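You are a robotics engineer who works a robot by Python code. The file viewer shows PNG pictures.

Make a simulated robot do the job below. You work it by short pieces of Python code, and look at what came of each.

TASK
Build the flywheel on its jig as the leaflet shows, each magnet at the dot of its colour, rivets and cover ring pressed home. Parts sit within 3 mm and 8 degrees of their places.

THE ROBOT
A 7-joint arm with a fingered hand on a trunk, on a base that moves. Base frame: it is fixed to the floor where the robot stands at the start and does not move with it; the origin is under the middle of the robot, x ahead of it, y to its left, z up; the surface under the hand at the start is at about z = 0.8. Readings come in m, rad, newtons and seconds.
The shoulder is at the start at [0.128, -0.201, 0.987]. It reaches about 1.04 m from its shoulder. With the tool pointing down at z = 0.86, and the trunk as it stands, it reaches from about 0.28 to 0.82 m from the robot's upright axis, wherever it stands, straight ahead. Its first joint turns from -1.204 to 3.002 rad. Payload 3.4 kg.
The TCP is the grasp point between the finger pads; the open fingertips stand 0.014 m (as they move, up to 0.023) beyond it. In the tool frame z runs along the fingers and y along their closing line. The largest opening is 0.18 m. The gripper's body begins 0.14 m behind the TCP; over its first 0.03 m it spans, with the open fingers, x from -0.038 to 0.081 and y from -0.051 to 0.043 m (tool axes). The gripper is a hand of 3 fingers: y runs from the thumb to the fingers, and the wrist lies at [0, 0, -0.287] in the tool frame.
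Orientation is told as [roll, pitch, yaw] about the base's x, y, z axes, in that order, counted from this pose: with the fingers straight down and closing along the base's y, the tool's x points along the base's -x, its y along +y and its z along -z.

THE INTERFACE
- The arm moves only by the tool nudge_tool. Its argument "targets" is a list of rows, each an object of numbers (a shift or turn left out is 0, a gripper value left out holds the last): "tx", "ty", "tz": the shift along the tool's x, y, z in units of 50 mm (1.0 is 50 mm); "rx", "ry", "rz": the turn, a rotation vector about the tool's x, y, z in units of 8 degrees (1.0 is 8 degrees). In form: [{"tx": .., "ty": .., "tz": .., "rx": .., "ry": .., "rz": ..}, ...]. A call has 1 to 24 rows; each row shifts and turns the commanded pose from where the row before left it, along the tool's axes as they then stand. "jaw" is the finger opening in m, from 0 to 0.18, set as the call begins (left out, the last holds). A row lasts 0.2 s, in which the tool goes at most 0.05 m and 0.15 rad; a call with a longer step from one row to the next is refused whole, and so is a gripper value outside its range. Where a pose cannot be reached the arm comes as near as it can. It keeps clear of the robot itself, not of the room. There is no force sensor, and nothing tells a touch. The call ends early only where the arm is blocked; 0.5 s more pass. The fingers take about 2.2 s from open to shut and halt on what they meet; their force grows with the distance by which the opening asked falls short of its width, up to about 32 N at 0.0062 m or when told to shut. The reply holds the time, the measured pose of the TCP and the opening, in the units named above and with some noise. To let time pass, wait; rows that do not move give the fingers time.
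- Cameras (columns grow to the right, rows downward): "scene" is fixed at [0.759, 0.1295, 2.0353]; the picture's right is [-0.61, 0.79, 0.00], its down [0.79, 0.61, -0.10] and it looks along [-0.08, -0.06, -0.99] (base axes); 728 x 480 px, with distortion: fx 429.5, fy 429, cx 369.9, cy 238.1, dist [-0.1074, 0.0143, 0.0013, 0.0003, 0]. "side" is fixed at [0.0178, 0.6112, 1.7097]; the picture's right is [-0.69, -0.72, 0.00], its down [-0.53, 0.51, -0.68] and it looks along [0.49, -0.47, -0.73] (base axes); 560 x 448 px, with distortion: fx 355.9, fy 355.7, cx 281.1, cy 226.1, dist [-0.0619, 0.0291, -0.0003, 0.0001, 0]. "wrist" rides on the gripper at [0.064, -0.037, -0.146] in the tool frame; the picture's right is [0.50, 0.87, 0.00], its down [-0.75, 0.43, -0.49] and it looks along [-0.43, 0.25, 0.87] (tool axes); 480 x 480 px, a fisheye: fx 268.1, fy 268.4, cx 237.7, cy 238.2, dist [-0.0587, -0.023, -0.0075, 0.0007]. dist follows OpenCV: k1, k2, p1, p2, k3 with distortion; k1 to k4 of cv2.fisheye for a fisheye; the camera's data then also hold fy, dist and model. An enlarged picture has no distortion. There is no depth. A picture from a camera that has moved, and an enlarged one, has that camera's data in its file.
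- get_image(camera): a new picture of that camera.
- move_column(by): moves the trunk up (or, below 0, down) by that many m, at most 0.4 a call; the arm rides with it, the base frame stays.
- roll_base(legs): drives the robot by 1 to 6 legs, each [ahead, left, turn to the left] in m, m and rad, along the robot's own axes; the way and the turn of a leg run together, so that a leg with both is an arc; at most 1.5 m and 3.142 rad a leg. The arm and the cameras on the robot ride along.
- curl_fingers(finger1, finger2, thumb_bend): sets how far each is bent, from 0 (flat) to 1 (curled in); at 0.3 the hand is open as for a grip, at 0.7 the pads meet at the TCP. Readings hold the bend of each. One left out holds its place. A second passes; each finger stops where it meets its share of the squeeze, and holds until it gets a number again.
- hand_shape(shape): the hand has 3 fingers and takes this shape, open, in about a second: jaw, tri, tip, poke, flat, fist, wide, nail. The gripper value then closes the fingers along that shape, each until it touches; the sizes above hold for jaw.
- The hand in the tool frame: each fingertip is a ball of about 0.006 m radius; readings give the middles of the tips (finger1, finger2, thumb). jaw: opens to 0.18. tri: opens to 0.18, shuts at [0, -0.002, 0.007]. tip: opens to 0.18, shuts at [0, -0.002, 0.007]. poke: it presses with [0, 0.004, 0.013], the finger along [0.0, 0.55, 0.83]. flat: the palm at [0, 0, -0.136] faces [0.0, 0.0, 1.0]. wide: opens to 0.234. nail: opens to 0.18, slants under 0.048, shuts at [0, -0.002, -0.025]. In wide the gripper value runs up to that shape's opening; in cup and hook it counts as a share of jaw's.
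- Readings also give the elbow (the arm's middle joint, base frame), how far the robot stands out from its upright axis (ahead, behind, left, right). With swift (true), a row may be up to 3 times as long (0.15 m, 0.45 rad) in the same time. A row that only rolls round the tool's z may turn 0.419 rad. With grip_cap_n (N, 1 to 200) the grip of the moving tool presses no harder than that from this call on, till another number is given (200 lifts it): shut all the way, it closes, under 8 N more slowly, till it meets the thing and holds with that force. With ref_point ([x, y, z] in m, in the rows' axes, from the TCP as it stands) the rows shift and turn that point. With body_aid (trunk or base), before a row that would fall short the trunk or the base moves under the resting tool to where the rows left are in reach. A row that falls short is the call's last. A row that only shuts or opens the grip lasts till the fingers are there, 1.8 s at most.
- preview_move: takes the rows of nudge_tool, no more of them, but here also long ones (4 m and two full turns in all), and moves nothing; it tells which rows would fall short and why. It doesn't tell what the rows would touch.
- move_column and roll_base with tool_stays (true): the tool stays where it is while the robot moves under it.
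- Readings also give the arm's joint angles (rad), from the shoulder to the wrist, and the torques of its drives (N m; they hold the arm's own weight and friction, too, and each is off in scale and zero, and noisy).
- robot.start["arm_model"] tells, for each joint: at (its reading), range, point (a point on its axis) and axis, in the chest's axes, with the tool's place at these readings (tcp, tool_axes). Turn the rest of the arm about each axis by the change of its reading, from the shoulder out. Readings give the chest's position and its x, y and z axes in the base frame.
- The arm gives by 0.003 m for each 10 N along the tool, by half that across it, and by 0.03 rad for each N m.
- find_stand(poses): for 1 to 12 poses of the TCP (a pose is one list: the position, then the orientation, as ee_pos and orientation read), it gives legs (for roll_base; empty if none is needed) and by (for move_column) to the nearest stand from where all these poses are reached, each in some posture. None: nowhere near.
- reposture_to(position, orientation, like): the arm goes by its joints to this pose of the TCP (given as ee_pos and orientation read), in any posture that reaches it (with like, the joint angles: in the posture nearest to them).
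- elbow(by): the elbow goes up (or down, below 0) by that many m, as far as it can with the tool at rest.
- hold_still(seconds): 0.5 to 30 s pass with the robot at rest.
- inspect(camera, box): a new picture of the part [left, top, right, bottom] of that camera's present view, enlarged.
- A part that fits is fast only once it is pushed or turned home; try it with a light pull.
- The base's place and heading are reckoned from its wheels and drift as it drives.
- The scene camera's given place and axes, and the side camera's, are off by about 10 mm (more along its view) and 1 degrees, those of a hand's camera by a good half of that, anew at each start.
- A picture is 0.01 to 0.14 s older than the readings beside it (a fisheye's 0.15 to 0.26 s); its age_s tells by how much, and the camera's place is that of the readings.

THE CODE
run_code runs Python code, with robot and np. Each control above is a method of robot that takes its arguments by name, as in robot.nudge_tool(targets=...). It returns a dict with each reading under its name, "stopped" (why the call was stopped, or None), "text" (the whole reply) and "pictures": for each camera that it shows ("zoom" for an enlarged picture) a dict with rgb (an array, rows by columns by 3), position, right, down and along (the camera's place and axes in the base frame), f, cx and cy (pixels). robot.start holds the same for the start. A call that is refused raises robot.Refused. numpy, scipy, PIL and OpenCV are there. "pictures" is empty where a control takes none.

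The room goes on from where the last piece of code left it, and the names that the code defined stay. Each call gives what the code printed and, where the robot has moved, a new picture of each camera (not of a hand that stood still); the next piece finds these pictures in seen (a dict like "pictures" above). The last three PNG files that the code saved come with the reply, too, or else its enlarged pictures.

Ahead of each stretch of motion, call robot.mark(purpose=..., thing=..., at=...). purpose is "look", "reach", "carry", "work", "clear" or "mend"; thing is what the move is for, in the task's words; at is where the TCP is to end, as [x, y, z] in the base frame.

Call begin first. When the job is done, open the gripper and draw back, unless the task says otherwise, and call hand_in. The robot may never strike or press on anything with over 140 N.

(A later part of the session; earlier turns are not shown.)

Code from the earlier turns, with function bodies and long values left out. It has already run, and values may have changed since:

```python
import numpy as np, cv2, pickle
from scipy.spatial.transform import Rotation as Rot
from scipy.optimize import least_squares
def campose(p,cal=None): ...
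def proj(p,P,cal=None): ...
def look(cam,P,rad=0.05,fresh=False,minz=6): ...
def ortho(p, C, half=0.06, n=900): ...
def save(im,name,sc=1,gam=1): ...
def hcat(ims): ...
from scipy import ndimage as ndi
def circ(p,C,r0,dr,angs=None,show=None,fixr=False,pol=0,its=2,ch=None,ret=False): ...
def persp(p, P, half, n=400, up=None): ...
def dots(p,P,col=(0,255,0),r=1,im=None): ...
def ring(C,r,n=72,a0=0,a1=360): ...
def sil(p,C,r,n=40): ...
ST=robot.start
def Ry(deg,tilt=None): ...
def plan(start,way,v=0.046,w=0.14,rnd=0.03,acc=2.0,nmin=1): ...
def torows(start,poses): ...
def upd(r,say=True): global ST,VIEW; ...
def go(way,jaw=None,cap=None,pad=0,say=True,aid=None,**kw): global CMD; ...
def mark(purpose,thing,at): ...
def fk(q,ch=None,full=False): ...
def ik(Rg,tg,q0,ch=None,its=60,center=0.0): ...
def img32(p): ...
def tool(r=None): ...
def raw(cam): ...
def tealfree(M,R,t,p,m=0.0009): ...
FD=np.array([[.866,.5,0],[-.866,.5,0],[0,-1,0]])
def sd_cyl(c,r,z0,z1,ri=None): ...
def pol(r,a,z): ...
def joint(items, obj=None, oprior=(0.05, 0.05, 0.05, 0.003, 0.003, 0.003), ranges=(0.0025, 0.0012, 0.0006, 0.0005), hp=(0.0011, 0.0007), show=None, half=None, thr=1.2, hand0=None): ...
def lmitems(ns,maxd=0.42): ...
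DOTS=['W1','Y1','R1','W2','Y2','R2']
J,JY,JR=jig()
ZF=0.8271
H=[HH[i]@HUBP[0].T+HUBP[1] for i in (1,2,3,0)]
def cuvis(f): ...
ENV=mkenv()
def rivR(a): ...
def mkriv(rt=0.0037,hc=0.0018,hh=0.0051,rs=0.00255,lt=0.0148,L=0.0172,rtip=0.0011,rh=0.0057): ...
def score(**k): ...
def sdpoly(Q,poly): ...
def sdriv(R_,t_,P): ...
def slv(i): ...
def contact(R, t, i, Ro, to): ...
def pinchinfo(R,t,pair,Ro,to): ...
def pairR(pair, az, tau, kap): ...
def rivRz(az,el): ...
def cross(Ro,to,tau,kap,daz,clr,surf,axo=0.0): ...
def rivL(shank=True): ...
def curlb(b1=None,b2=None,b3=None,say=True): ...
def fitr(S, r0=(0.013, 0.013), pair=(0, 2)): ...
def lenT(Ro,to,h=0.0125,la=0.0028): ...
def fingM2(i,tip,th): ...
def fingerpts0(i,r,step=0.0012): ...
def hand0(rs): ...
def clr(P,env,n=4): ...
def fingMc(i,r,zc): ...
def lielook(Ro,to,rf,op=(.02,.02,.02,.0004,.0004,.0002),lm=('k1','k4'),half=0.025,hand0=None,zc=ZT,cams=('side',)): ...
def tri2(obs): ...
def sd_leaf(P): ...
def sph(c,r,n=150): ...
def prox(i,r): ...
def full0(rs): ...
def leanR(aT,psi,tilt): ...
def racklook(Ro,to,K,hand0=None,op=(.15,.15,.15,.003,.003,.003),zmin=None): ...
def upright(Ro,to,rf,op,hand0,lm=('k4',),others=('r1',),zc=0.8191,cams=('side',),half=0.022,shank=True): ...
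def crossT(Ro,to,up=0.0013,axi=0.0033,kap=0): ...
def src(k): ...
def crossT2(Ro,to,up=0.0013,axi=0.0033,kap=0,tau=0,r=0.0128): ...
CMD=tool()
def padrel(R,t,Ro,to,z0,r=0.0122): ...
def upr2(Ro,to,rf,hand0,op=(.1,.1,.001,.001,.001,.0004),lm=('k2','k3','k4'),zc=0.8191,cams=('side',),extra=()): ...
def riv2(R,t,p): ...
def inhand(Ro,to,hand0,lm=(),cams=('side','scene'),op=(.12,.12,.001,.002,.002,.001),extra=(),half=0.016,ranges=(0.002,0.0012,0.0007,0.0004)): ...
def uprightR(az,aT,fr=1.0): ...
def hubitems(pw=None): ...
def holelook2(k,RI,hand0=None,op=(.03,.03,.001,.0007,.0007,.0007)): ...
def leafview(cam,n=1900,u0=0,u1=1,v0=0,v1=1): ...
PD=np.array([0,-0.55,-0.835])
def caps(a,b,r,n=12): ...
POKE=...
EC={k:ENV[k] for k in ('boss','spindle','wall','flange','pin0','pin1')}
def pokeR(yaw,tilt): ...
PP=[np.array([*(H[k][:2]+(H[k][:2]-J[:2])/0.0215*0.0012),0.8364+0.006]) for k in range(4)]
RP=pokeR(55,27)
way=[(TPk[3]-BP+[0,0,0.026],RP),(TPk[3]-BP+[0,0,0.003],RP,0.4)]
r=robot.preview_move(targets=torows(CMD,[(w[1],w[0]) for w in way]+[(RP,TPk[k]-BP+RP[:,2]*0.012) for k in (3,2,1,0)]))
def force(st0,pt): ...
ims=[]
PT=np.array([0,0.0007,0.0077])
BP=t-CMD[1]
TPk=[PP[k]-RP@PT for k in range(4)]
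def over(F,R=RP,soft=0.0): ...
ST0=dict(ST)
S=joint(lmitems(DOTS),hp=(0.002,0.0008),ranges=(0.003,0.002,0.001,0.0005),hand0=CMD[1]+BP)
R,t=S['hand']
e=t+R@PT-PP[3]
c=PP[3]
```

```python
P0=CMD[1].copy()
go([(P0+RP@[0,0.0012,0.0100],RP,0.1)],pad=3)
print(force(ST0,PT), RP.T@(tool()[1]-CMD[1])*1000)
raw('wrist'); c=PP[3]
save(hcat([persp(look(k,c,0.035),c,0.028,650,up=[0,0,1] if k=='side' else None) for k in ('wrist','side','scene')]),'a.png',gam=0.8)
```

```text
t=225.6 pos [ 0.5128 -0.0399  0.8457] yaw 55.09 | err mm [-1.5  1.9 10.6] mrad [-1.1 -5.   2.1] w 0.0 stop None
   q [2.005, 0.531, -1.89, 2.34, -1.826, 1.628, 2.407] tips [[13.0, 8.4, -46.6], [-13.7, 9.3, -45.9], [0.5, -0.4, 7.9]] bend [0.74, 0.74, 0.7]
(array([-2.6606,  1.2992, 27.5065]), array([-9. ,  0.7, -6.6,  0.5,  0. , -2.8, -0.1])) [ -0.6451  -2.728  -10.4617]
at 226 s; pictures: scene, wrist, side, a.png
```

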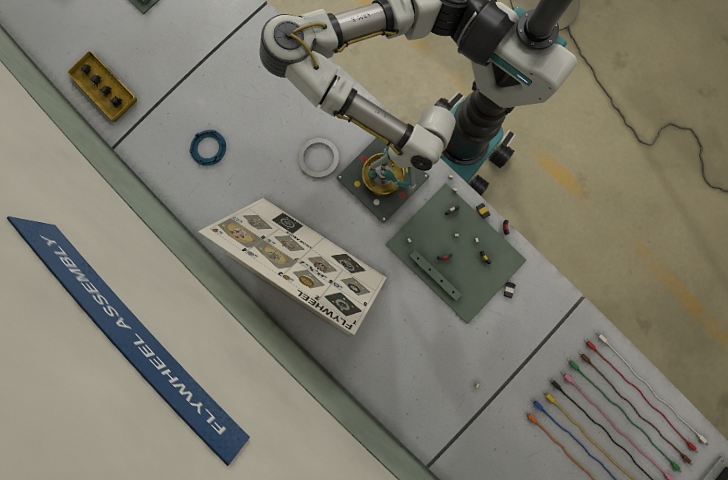

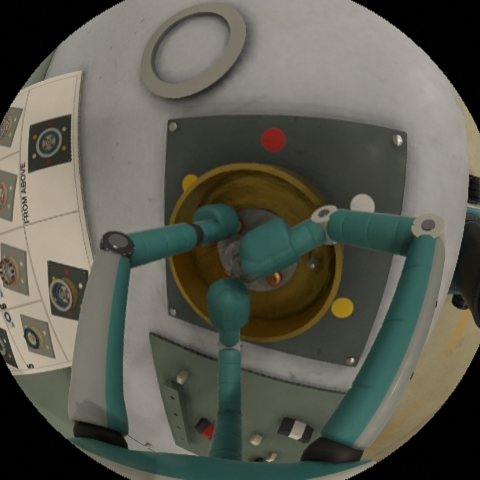

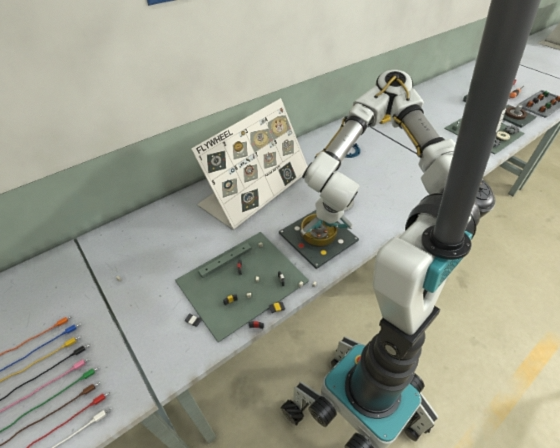

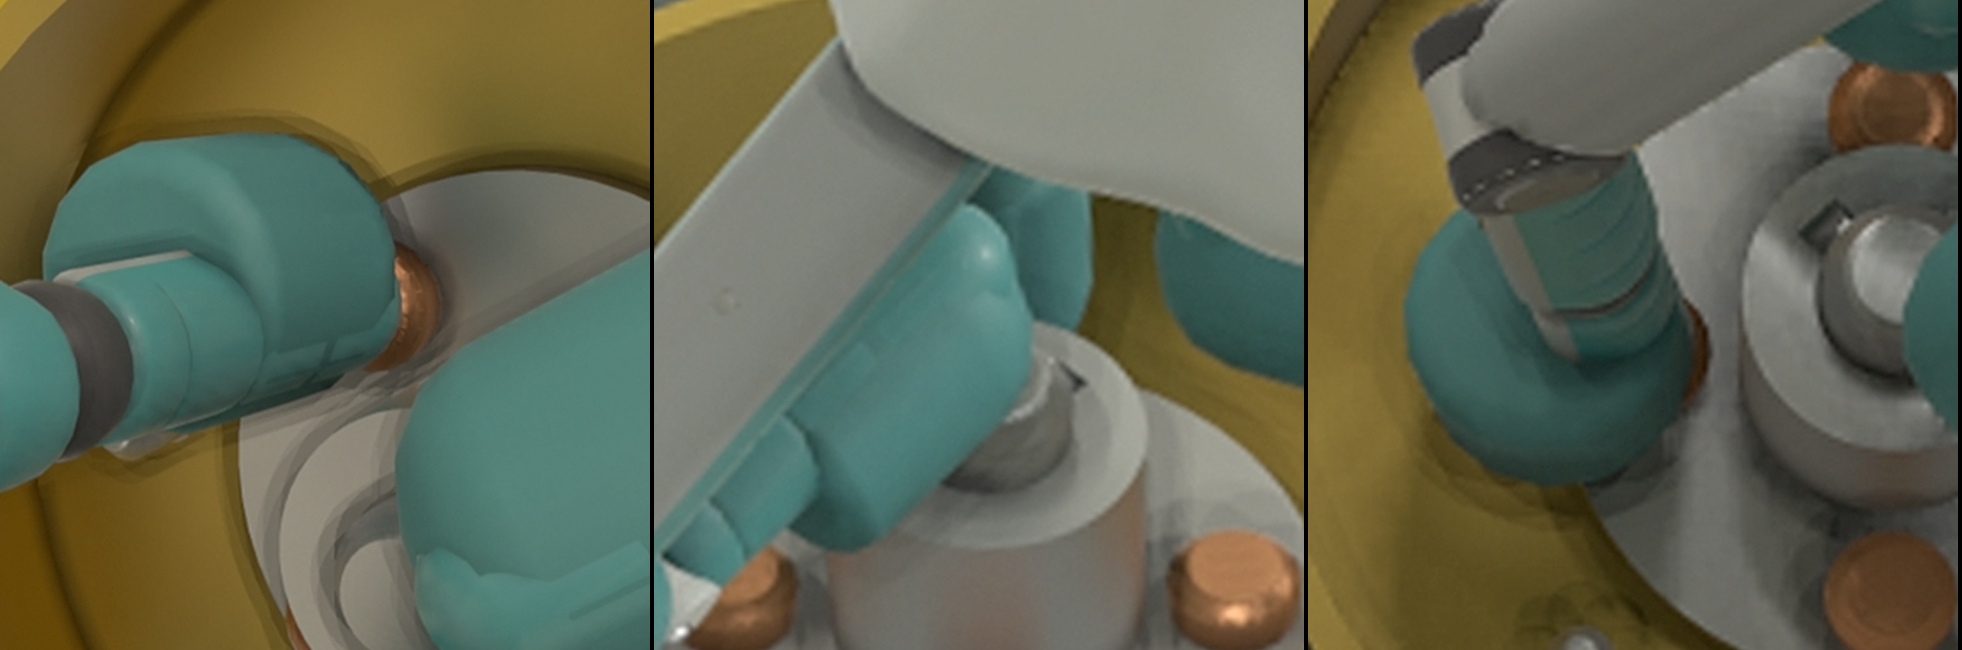

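```python
go([(P0+RP@[0,0.0028,0.0145],RP,0.1)],pad=2)
print(force(ST0,PT), RP.T@(tool()[1]-CMD[1])*1000)
OV=CMD[1]-(TPk[3]-BP); print(OV*1000)
def hop(k0,k1,e=(0,0,0)):
    a=TPk[k0]-BP; b=TPk[k1]-BP+np.array(e); mid=(a+b)/2; u=(PP[k0]+PP[k1])/2-J; u[2]=0; u/=np.linalg.norm(u)
    return [(a+[0,0,0.001],RP,0.3),(a+[0,0,0.005]+u*0.002,RP,0.3),(mid+u*0.0095+[0,0,0.008],RP,0.4),(b+[0,0,0.006]+u*0.001,RP,0.3),(b+[0,0,0.002],RP,0.15)]
POKE0=POKE+(PT-[0,0.0059,0.007])
way=hop(3,2,(-0.0003,0.0003,0)); print(min((clr(POKE0@Rk.T+tk+BP,EC,1)[0],i) for i,(Rk,tk) in enumerate(plan((RP,way[0][0]),way[1:],rnd=0.004,v=0.005))))
mark('work','rivet',TPk[2])
go(way,rnd=0.004,pad=2)
raw('wrist'); S=joint(lmitems(DOTS),hp=(0.002,0.0008),ranges=(0.003,0.002,0.001,0.0005),hand0=CMD[1]+BP); R,t=S['hand']; e=t+R@PT-PP[2]; print(S['fit'],e*1000)
def ballshow(c,S):
    R,t=S['hand']; ims=[]
    for k in ('wrist','side','scene'):
        p=look(k,c,0.045); p['adj']=S['adj'] if k=='wrist' else None; q=persp(p,c,0.036,650,up=[0,0,1] if k=='side' else None); ims.append(dots(q,sil(q,t+R@PT,0.006),(255,0,0)))
    save(hcat(ims),'a.png',gam=0.8)
ballshow(PP[2],S)
```

```text
t=226.4 pos [ 0.5129 -0.0399  0.8453] yaw 55.06 | err mm [-1.9  2.2 14.9] mrad [ -2.3 -10.3   2. ] w 0.0 stop None
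   q [2.002, 0.532, -1.892, 2.339, -1.831, 1.628, 2.407] tips [[13.0, 8.4, -46.6], [-13.7, 9.3, -45.9], [-0.4, -0.6, 7.3]] bend [0.74, 0.74, 0.7]
(array([-5.0529,  1.5222, 41.7399]), array([-13.5,   0.3,  -9.8,  -0.1,   0. ,  -3.8,  -0.1])) [ -0.7025  -4.2194 -14.5681]
[  4.0943  -2.8668 -19.227 ]
((2.8, 'boss'), 0)
t=228.1 pos [ 0.4777 -0.0361  0.8528] yaw 55.10 | err mm [-0.9 -0.9  1.2] mrad [-1.7  2.7  1.1] w 0.0 stop None
   q [2.023, 0.478, -1.859, 2.417, -1.765, 1.66, 2.527] tips [[13.0, 8.4, -46.6], [-13.7, 9.3, -45.9], [0.0, 1.0, 6.9]] bend [0.74, 0.74, 0.7]
[(30, 0.04), (30, 0.09), (30, 0.05)] [-0.3769 -0.1674  2.4414]
at 228 s; pictures: scene, wrist, side, a.png
```

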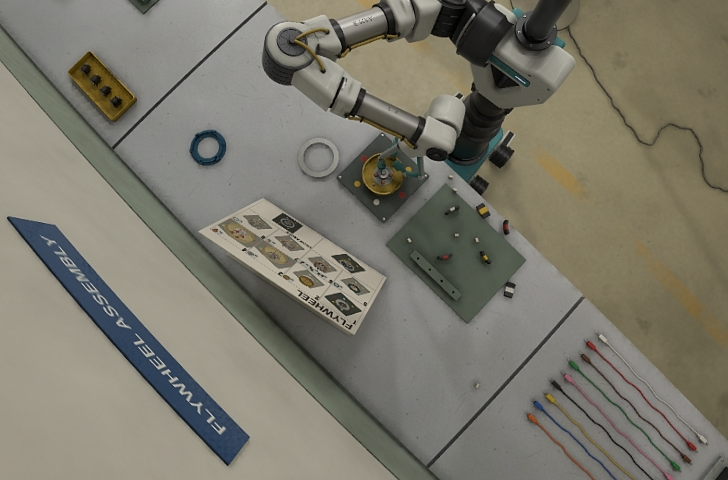

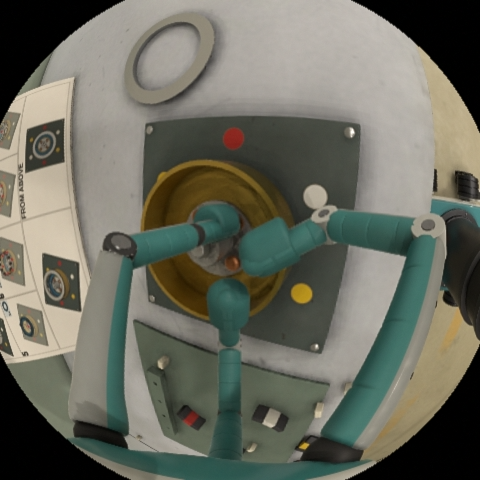

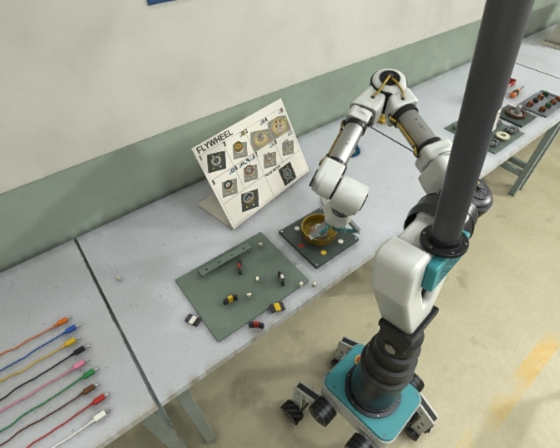

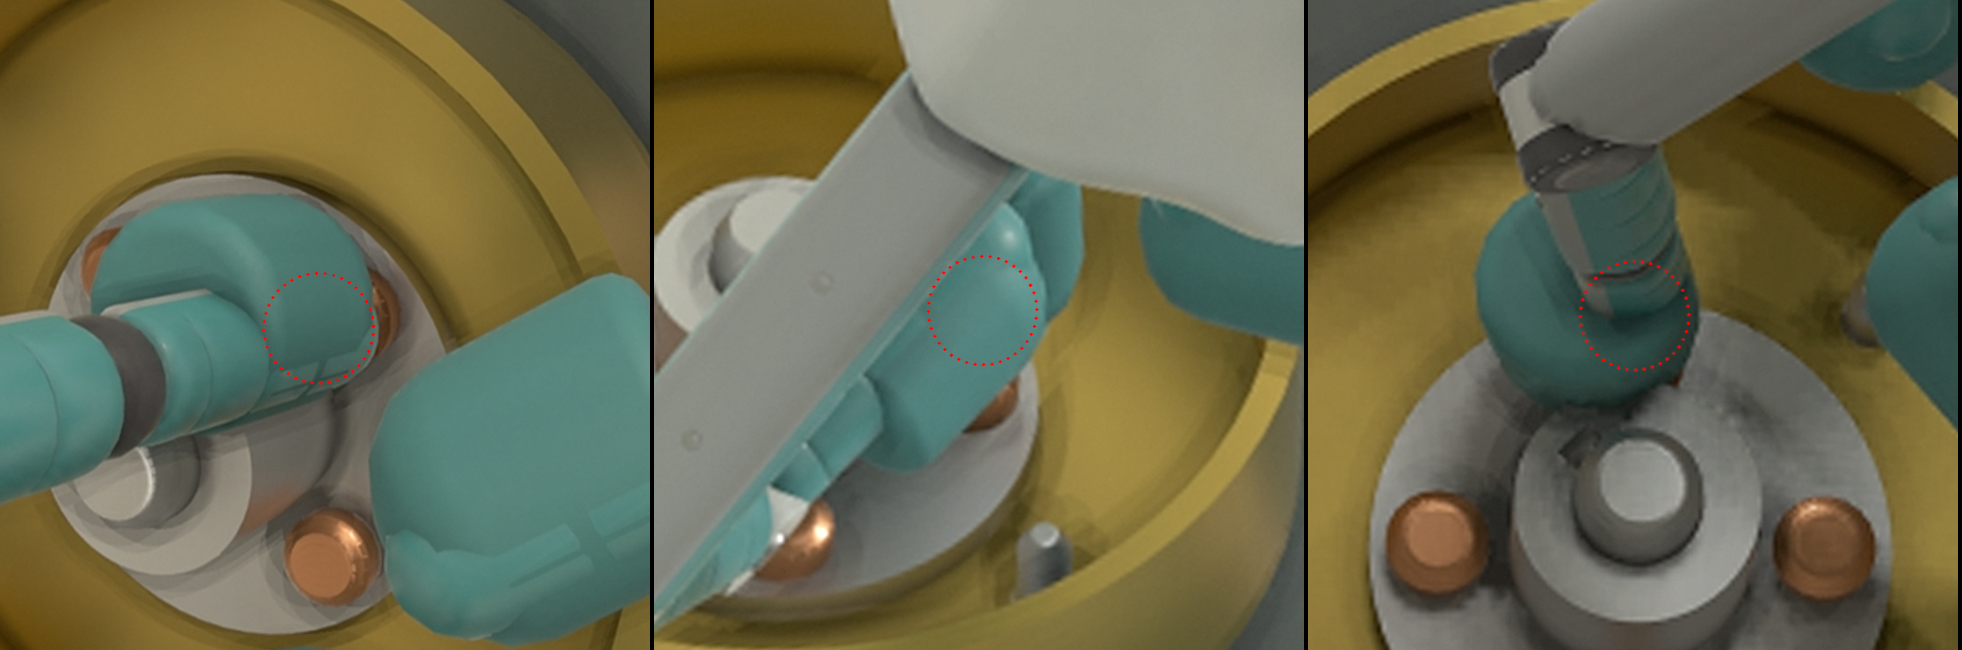

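```python
def press(k,e):
    global ST0
    ST0=dict(ST); a=CMD[1]-e*[0,0,1]
    go([(a,RP,0.12),(a+OV,RP,0.12)],rnd=0.001,pad=3,say=False)
    print('rivet',k,'force',np.round(force(ST0,PT)[0],1),'give',np.round(RP.T@(tool()[1]-CMD[1])*1000,1),'ball-head',np.round((tool()[1]+RP@np.array(ST['fingertips'][2])-H[k])*1000,1))
    raw('wrist'); c=PP[k]; return [persp(look(cam,c,0.035),c,0.028,480,up=[0,0,1] if cam=='side' else None)['rgb'] for cam in ('wrist','scene')]
ims=press(2,e)
mark('work','rivet',TPk[1])
go(hop(2,1),rnd=0.004,pad=2)
raw('wrist'); S=joint(lmitems(DOTS),hp=(0.002,0.0008),ranges=(0.003,0.002,0.001,0.0005),hand0=CMD[1]+BP); R,t=S['hand']; e=t+R@PT-PP[1]; print(S['fit'],e*1000)
if np.hypot(e[0],e[1])<0.0015:
    ims+=press(1,e)
    mark('work','rivet',TPk[0])
    go(hop(1,0),rnd=0.004,pad=2)
    raw('wrist'); S=joint(lmitems(DOTS),hp=(0.002,0.0008),ranges=(0.003,0.002,0.001,0.0005),hand0=CMD[1]+BP); R,t=S['hand']; e=t+R@PT-PP[0]; print(S['fit'],e*1000)
save(hcat(ims),'b.png',gam=0.8); ballshow(t+R@PT,S)
```

```text
rivet 2 force [-7.5  2.2 48.7] give [ -0.1  -4.8 -18. ] ball-head [-1.1 -2.   9.8]
t=231.9 pos [ 0.4825 -0.003   0.8526] yaw 55.19 | err mm [-0.1  0.6  1. ] mrad [-0.1  1.6  3.1] w 0.0 stop None
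   q [2.046, 0.379, -1.824, 2.358, -1.709, 1.665, 2.559] tips [[13.0, 8.4, -46.6], [-13.7, 9.3, -45.9], [0.7, -0.1, 8.4]] bend [0.74, 0.74, 0.7]
[(30, 0.06), (30, 0.09), (15, 0.02)] [-0.5521  0.5992  2.2887]
rivet 1 force [-6.1  2.9 50.4] give [ -0.1  -4.7 -17.4] ball-head [-1.2  0.6 11.3]
t=235.8 pos [ 0.514  -0.0067  0.8519] yaw 55.09 | err mm [-0.5  0.7  0.3] mrad [-0.4  3.   1.1] w 0.0 stop None
   q [2.058, 0.431, -1.841, 2.295, -1.731, 1.642, 2.445] tips [[13.0, 8.4, -46.6], [-13.7, 9.3, -45.9], [0.0, 0.0, 8.0]] bend [0.74, 0.74, 0.7]
[(30, 0.06), (30, 0.12), (30, 0.05)] [-0.5673  0.4212  2.3771]
at 236 s; pictures: scene, wrist, side, b.png, a.png
```

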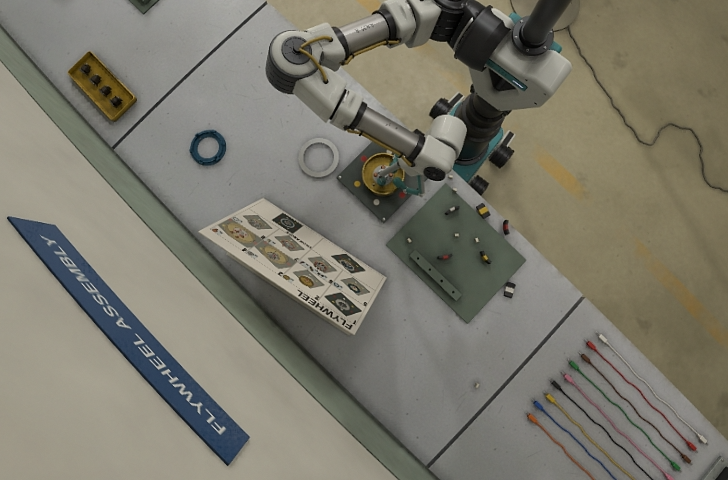

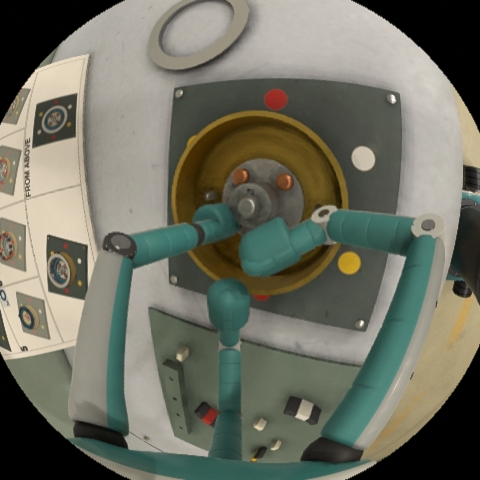

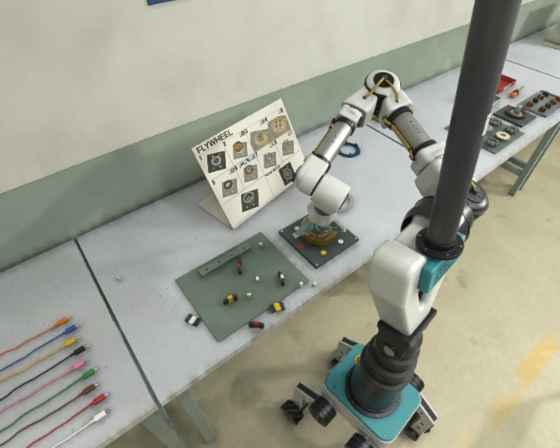

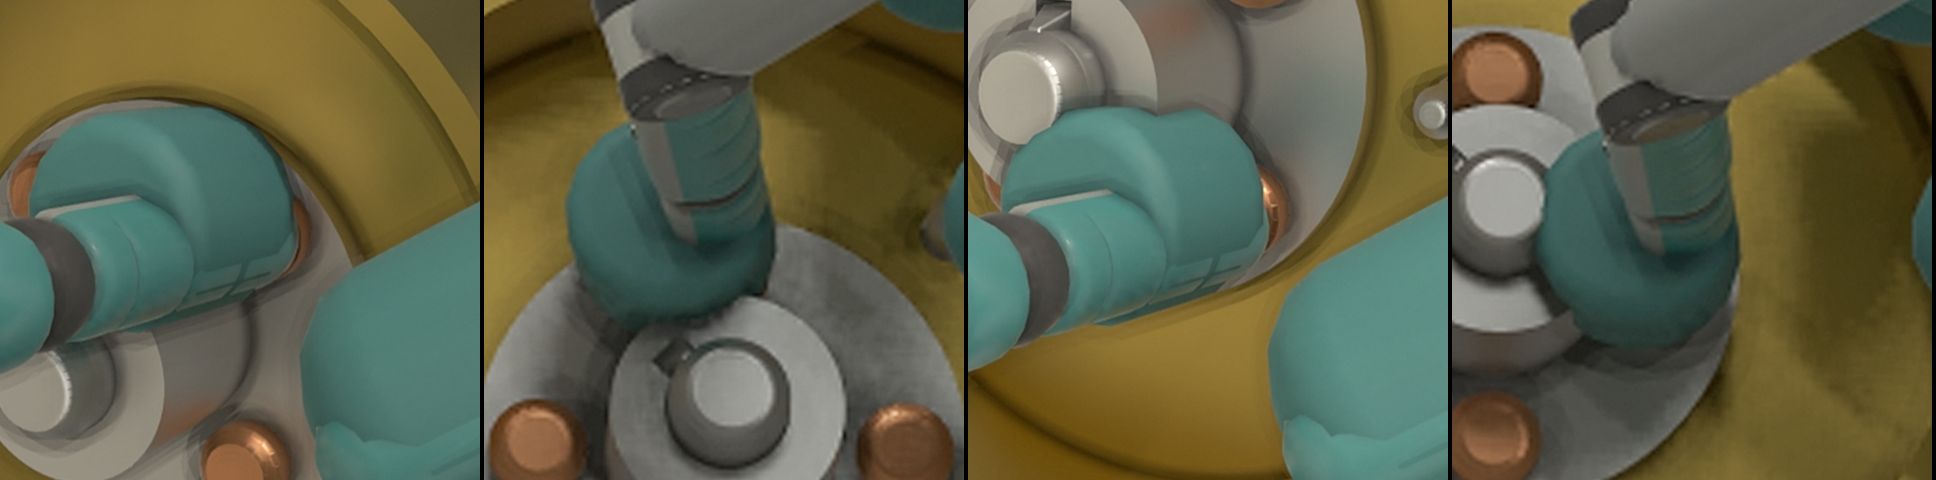

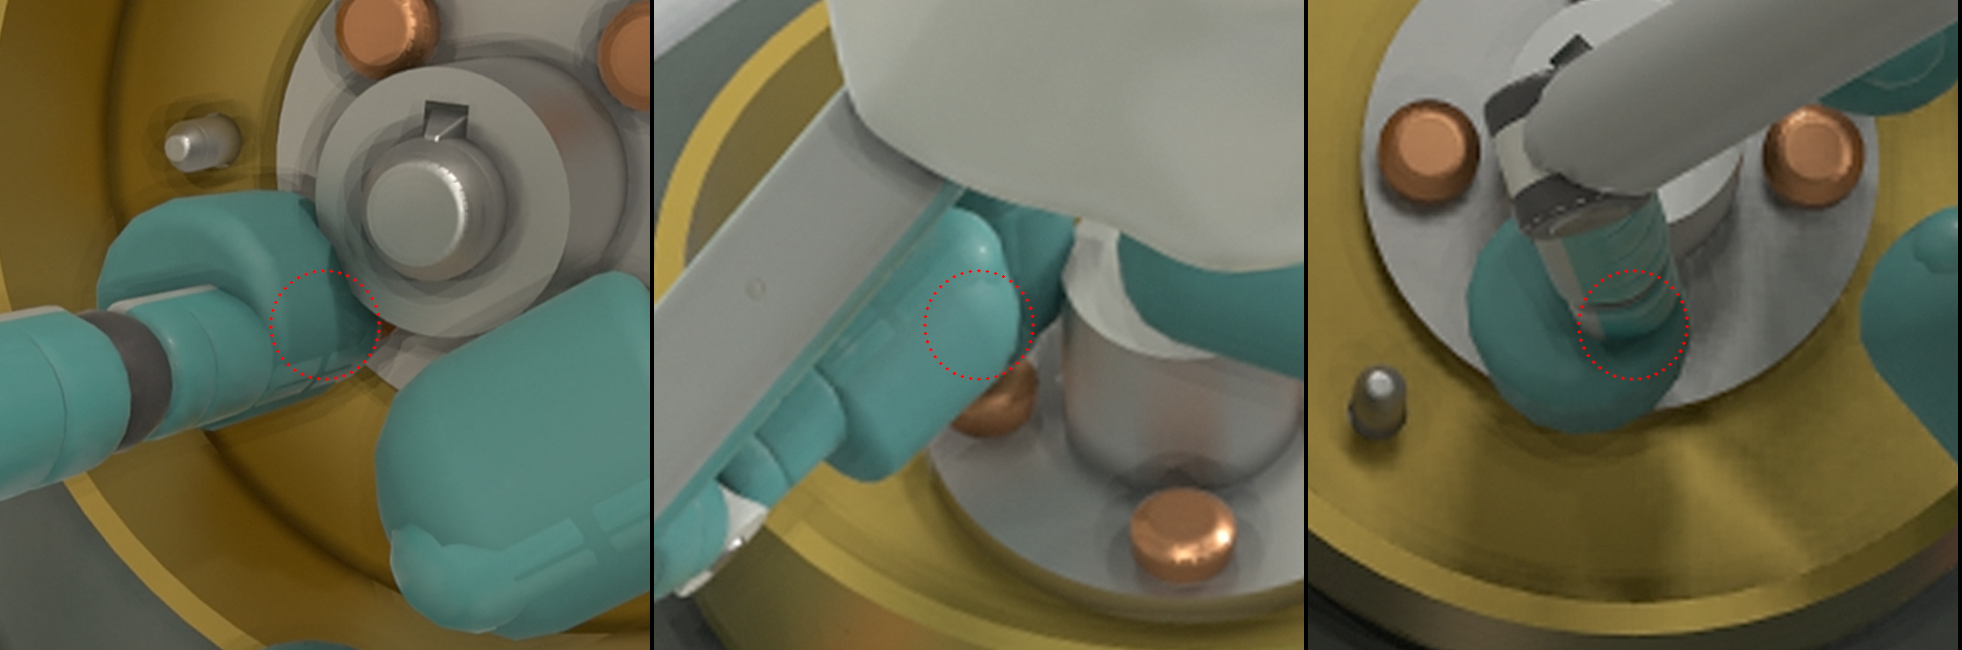

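```python
E4=e.copy()
BC0=np.array([0.749,-0.488,0.803])
ps=look('scene',BC0,0.07); pd=look('side',BC0,0.07)
save(hcat([ortho(ps,BC0,0.065,950),persp(pd,BC0,0.065,950,up=[0,0,1])]),'a.png',gam=0.6)
print(ps['rgb'].shape,ps['f'],pd['rgb'].shape,pd['f'])
```

```text
(479, 728, 3) 4328.4 (445, 560, 3) 5409.1
at 236 s; pictures: a.png
```

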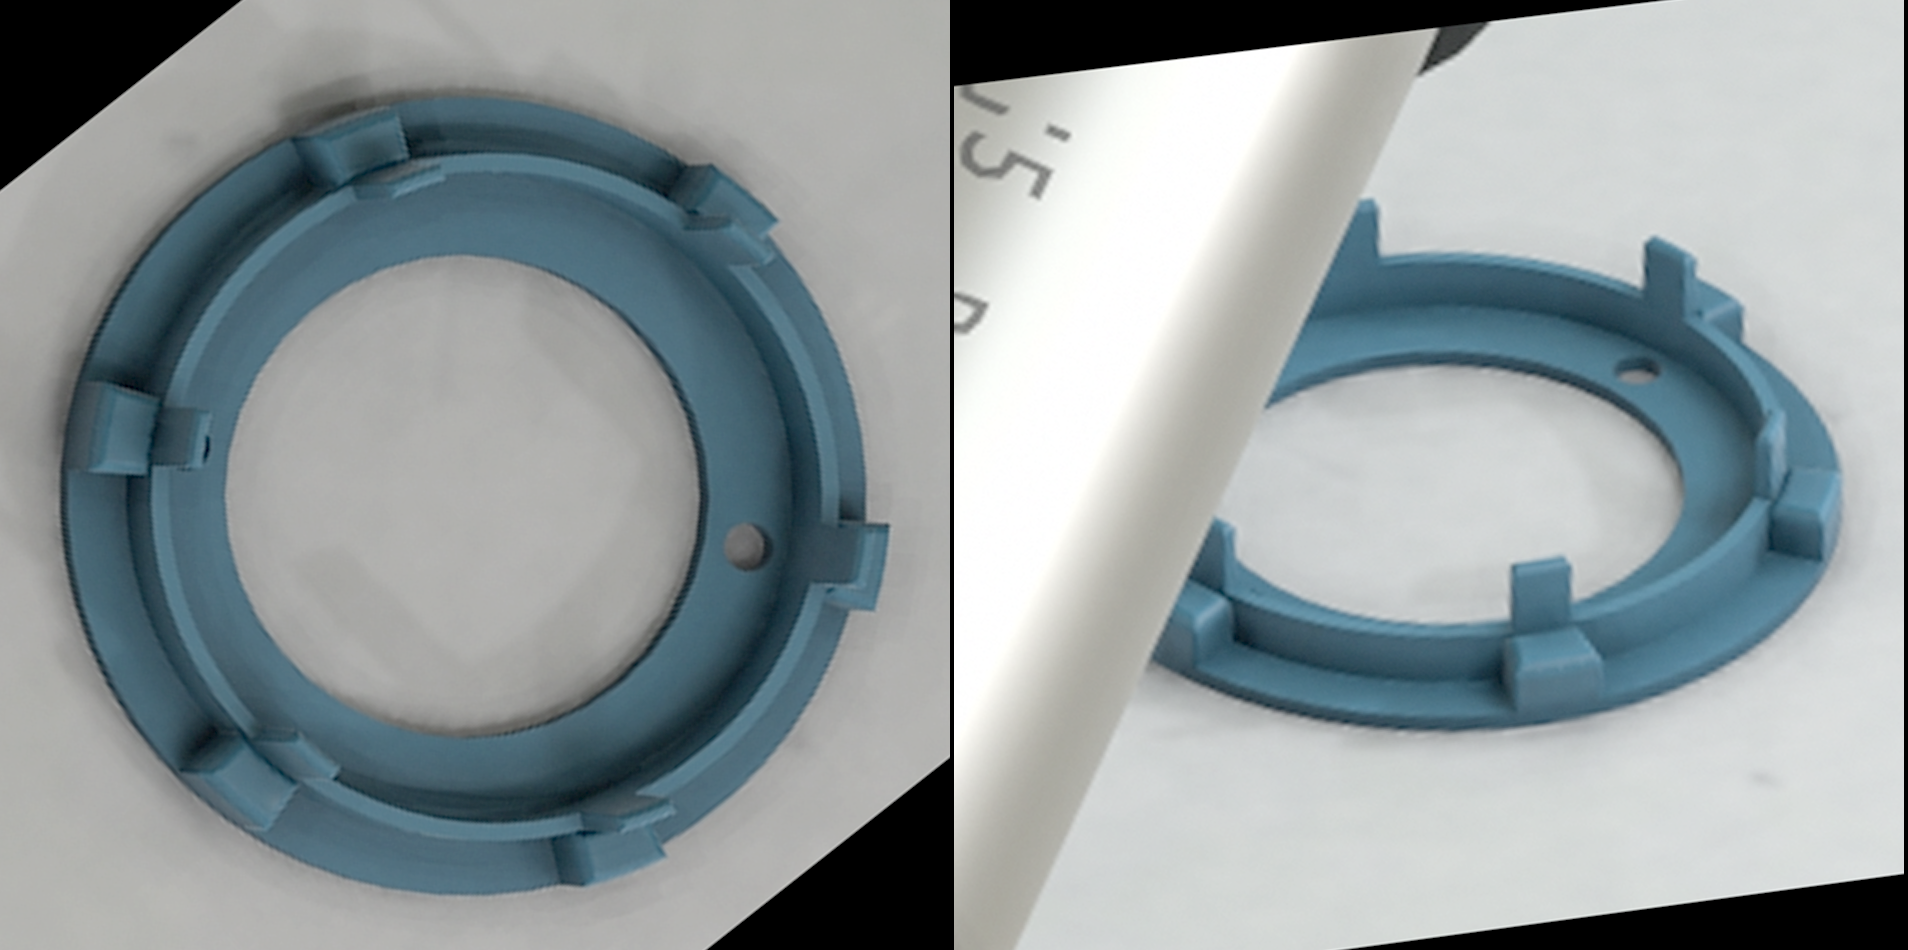

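```python
sh=[]
for z in (0.8003,0.8023):
    C,r,e_=circ(ps,[0.748,-0.4865,z],0.0546,0.002,angs=np.r_[np.arange(35,135,3),np.arange(-20,10,3)] if z<0.801 else np.r_[np.arange(170,255,3),np.arange(270,310,3)],its=3); print('outer',z,C,r,e_)
C,r,e_=circ(ps,[0.748,-0.4865,0.8023],0.0326,0.002,angs=np.arange(30,200,3),its=3,show=sh); print('inner',C,r,e_)
Ch,r,e_=circ(ps,[0.7392,-0.5255,0.8023],0.0032,0.001,its=3,show=sh); print('hole',Ch,r,e_,np.degrees(np.arctan2(*(Ch-C)[1::-1])),np.linalg.norm(Ch-C))
# cup bore from the wrist picture
raw('wrist'); S=joint(lmitems(DOTS),hp=(0.002,0.0008),ranges=(0.002,0.001,0.0005),hand0=CMD[1]+BP)
pw=look('wrist',[J[0],J[1],0.852],0.065); pw['adj']=S['adj']
save(hcat([ortho(pw,[J[0],J[1],ZF+0.025],0.064,1100)]),'a.png',gam=0.7)
pw2=look('wrist',pol(0.056,-100,0.852),0.012); pw2['adj']=S['adj']; pd2=look('side',pol(0.056,-30,0.852),0.012)
save(hcat([persp(pw2,pol(0.056,-100,0.852),0.01,700,up=[0,0,1]),persp(look('wrist',pol(0.056,10,0.852),0.012),pol(0.056,10,0.852),0.012,700,up=[0,0,1])]+[cv2.resize(sh[1],(400,400))]),'b.png',gam=0.7)
```

```text
outer 0.8003 [ 0.7461 -0.4873  0.8003] 0.054847087298131494 4.392622105947944e-05
outer 0.8023 [ 0.7459 -0.4875  0.8023] 0.05446955407525116 6.304866892186539e-05
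inner [ 0.7465 -0.4862  0.8023] 0.03201761284483791 0.00010946594024587031
hole [ 0.7392 -0.5251  0.8023] 0.002849516941434774 0.00013646205876183628 -100.55506075396029 0.03960497672296385
at 236 s; pictures: a.png, b.png
```

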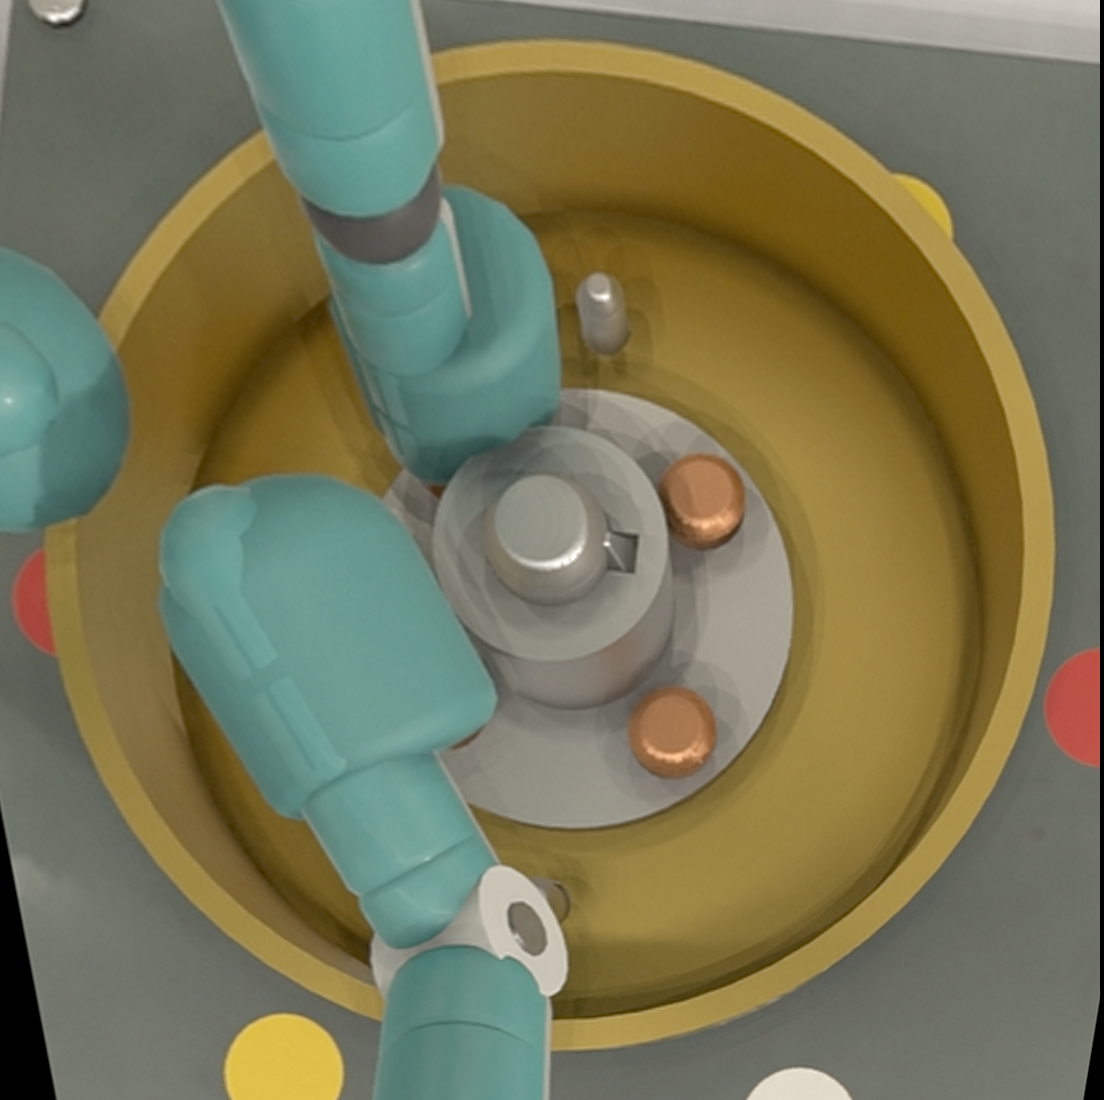

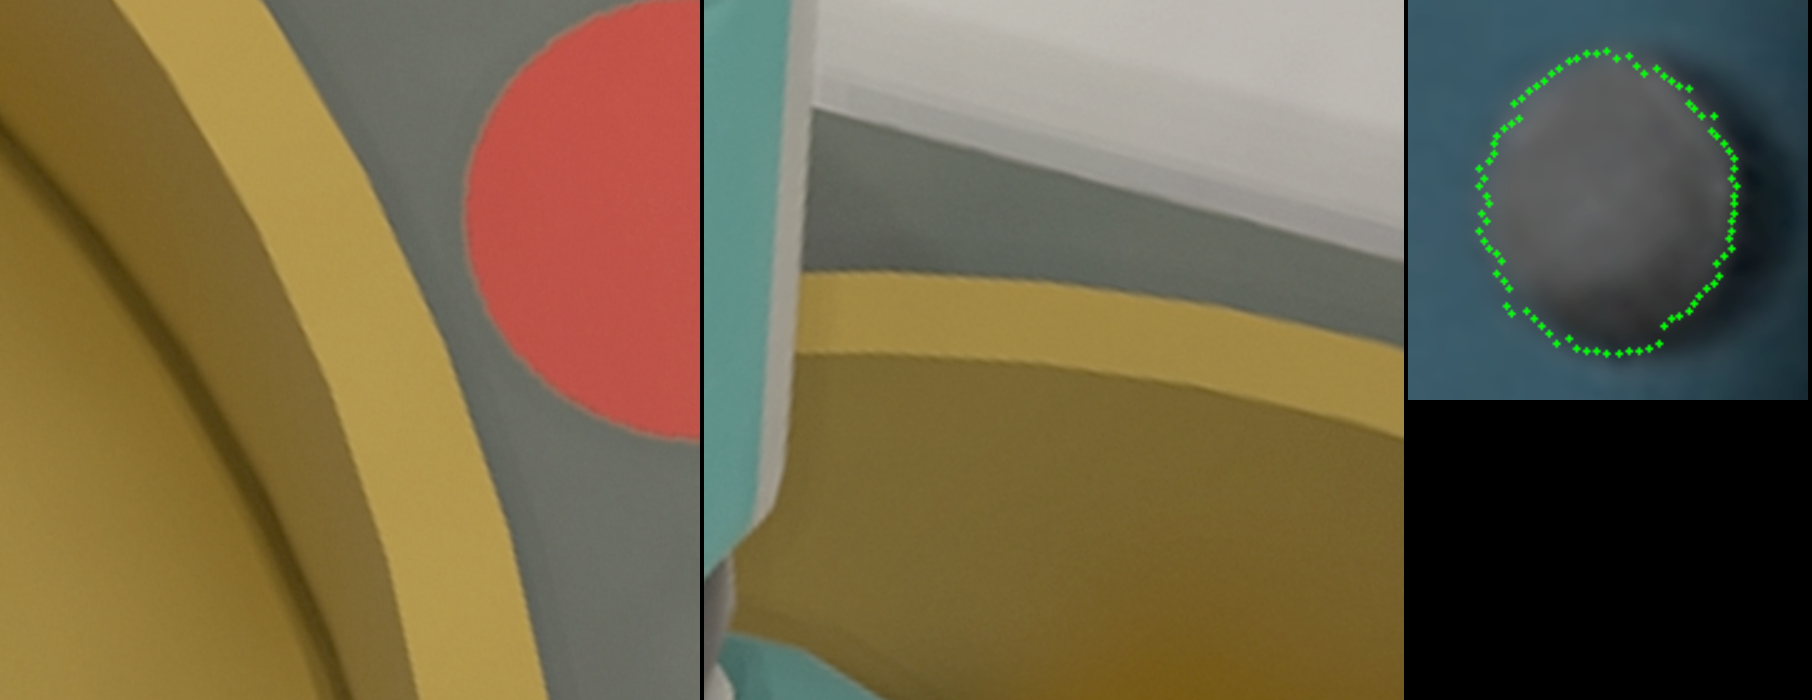

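```python
def fitcirc(ps,C,r,angs=None,ranges=(0.0012,0.0006,0.0004),thr=1.5,pol_=0,show=None,fixz=False,mask=None):
    x=np.array([*C,r],float); x0=x.copy()
    for dr in ranges:
        D=[]
        for i,p in enumerate(ps):
            a=np.radians(np.arange(0,360,2) if angs is None or angs[i] is None else np.asarray(angs[i],float)); U=np.stack([np.cos(a),np.sin(a),0*a],1)
            M=np.hstack([x[:3]+x[3]*U,np.stack([-U[:,1],U[:,0],0*a],1),np.zeros((len(a),1)),U]); M=tealfree(M,np.eye(3),np.zeros(3),dict(p,position=p['position']-x[:3]*0) ,0.002) if False else M
            uv=proj(p,M[:,:3]); Hh,W=p['rgb'].shape[:2]; k_=(uv[:,0]>4)&(uv[:,0]<W-5)&(uv[:,1]>4)&(uv[:,1]<Hh-5); M=M[k_]; uv=uv[k_]
            c_=p['rgb'][np.round(uv[:,1]).astype(int),np.round(uv[:,0]).astype(int)].astype(float)
            if mask is not None: k_=mask(c_); M=M[k_]; uv=uv[k_]
            if len(M)<3: continue
            tg=proj(p,M[:,:3]+1e-4*M[:,3:6])-uv; tg/=np.linalg.norm(tg,axis=1,keepdims=True); n=np.stack([tg[:,1],-tg[:,0]],1)
            k=p['f']/np.linalg.norm(M[:,:3]-campose(p)[1],axis=1); s=np.linspace(-1,1,41); L=np.maximum(dr*k,2.5)
            Q=(uv[:,None,:]+n[:,None,:]*(s[None,:]*L[:,None])[...,None]).astype(np.float32); v=cv2.remap(img32(p),Q[...,0],Q[...,1],cv2.INTER_CUBIC,borderMode=cv2.BORDER_REPLICATE)
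            m=np.linalg.norm(ndi.gaussian_filter1d(v,max(1.0,14/np.median(L)),axis=1,order=1,mode='nearest'),axis=-1)*(20/L)[:,None]; j=m.argmax(1); ok=(j>1)&(j<39)&(m.max(1)>thr)
            D.append((p,M[ok,7:],(uv+n*(s[j]*L)[:,None])[ok],n[ok],k[ok]))
        f=lambda x:np.concatenate([((proj(p,x[:3]+x[3]*U)-E)*n).sum(1)/k/0.0001 for p,U,E,n,k in D]+[(x-x0)/[.01,.01,1e-6 if fixz else .01,.01]])
        o=least_squares(f,x,loss='cauchy',x_scale=1e-3); x=o.x
    print(np.round(x*1000,2),[(len(U),round(float(np.median(np.abs(((proj(p,x[:3]+x[3]*U)-E)*n).sum(1)/k)))*1000,2)) for p,U,E,n,k in D])
    if show is not None:
        for p in ps: q=persp(p,x[:3],x[3]*1.12,640); show.append(dots(q,ring(x[:3],x[3],120),(255,0,0)))
    return x
Cc=np.array([J[0],J[1],0.8525]); gold=lambda c:(c[:,0]>c[:,2]*1.3)
pw=look('wrist',Cc,0.065); pw['adj']=S['adj']; ps_=look('scene',Cc,0.065); pd_=look('side',Cc,0.065); sh=[]
xi=fitcirc([pw,ps_,pd_],Cc,0.055,show=sh,mask=gold); fitcirc([ps_,pd_],Cc,0.055,mask=gold); fitcirc([pw],xi[:3],0.055,mask=gold,fixz=True)
xo=fitcirc([pw,ps_],Cc,0.0585,mask=gold)
print(J, S['hand'][1]-tool()[1], S['dh'])
save(hcat(sh),'a.png',gam=0.8)
```

```text
[500.63 -23.36 852.03  55.22] [(149, 0.04), (144, 0.23), (89, 0.14)]
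[500.61 -23.11 851.88  55.13] [(144, 0.04), (89, 0.19)]
[500.66 -23.38 852.03  55.23] [(149, 0.04)]
[500.68 -23.35 851.99  58.82] [(146, 0.04), (115, 0.17)]
[ 0.5001 -0.0234  0.8125] [ 0.0012 -0.0004  0.    ] [ 0.0003  0.0013  0.0004  0.0007  0.0009 -0.0003]
at 236 s; pictures: a.png
```

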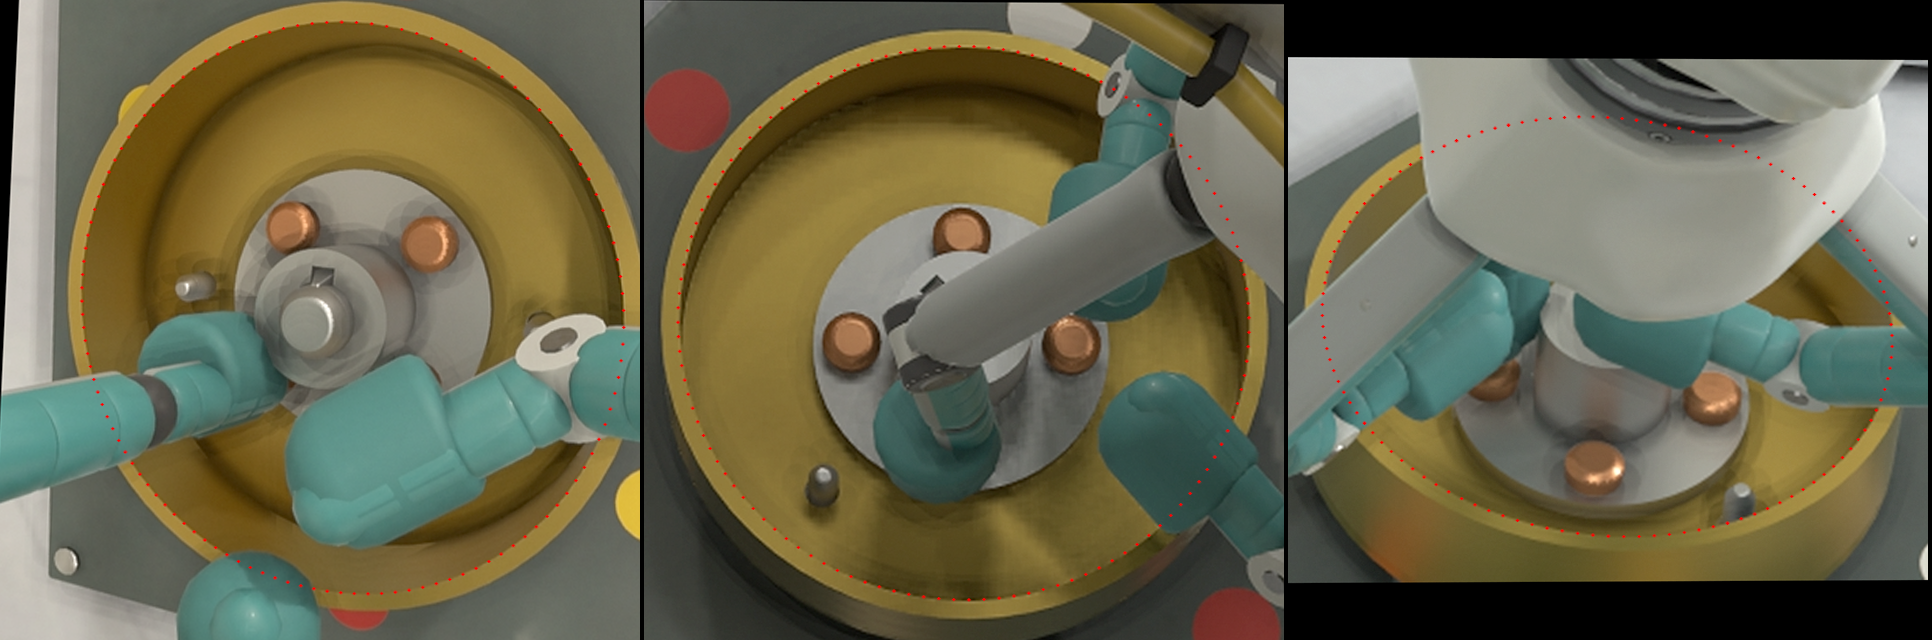

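```python
CC=np.array([0.50063,-0.0233,0.8520])
ENV['wall']=sd_cyl(CC,0.0588,0.82,0.852,ri=0.0552)
ims=press(0,E4)
RC=np.array([0.746,-0.4873,0.8003]); RY=-100.1
RG=Ry(RY+150); TG=RC+[0,0,0.0178+0.0075]
mark('reach','blue ring',TG)
a=TPk[0]-BP
way=[(a+[0,0,0.002],RP,0.3),(a+[0.001,0.001,0.045],RP,0.8),(TG+[-0.06,0.11,0.075],RG,1),(TG+[0,0,0.05],RG,1)]
print(min((clr(POKE0@Rk.T+tk+BP,ENV,1)[0],i) for i,(Rk,tk) in enumerate(plan(CMD,way,rnd=0.015)) if i>2))
r=robot.preview_move(targets=torows(CMD,[(w[1],w[0]) for w in way]+[(RG,TG)])); print(r['text'][:200]); assert 'every row' in r['text']
go(way,rnd=0.015)
upd(robot.hand_shape(shape='jaw'))
save(hcat(ims+[ortho(look('scene',CC,0.06),[CC[0],CC[1],0.8364],0.035,480),persp(look('side',CC,0.05),[CC[0],CC[1],0.8364],0.035,480,up=[0,0,1])]),'a.png',gam=0.8)
```

```text
rivet 0 force [-4.7 -0.9 40.7] give [ -0.8  -2.9 -13.5] ball-head [ 2.2 -0.2  6.2]
((33.8, 'wall'), 3)
every row is in reach
fingertips at the last pose, as now bent (base frame): [[0.731, -0.491, 0.873], [0.749, -0.471, 0.873], [0.747, -0.487, 0.819]]
t=242.8 pos [ 0.7454 -0.4856  0.8766] yaw 49.73 | err mm [-0.6  1.7  1. ] mrad [-0.5 -2.2 -2.9] w 0.0 stop None
   q [1.887, 1.021, -1.794, 0.791, -1.461, 1.578, 0.463] tips [[13.0, 8.4, -46.6], [-13.7, 9.3, -45.9], [0.4, 0.4, 6.1]] bend [0.74, 0.74, 0.7]
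t=243.7 pos [ 0.7452 -0.4855  0.8765] yaw 49.73 | err mm [-0.8  1.8  0.9] mrad [-0.5 -2.2 -2.9] w 0.1789 stop None
   q [1.887, 1.023, -1.794, 0.791, -1.461, 1.578, 0.463] tips [[81.5, 47.9, 7.4], [-82.4, 47.7, 6.5], [0.2, -95.8, 8.5]] bend [0.31, 0.31, 0.3]
at 244 s; pictures: scene, wrist, side, a.png
```

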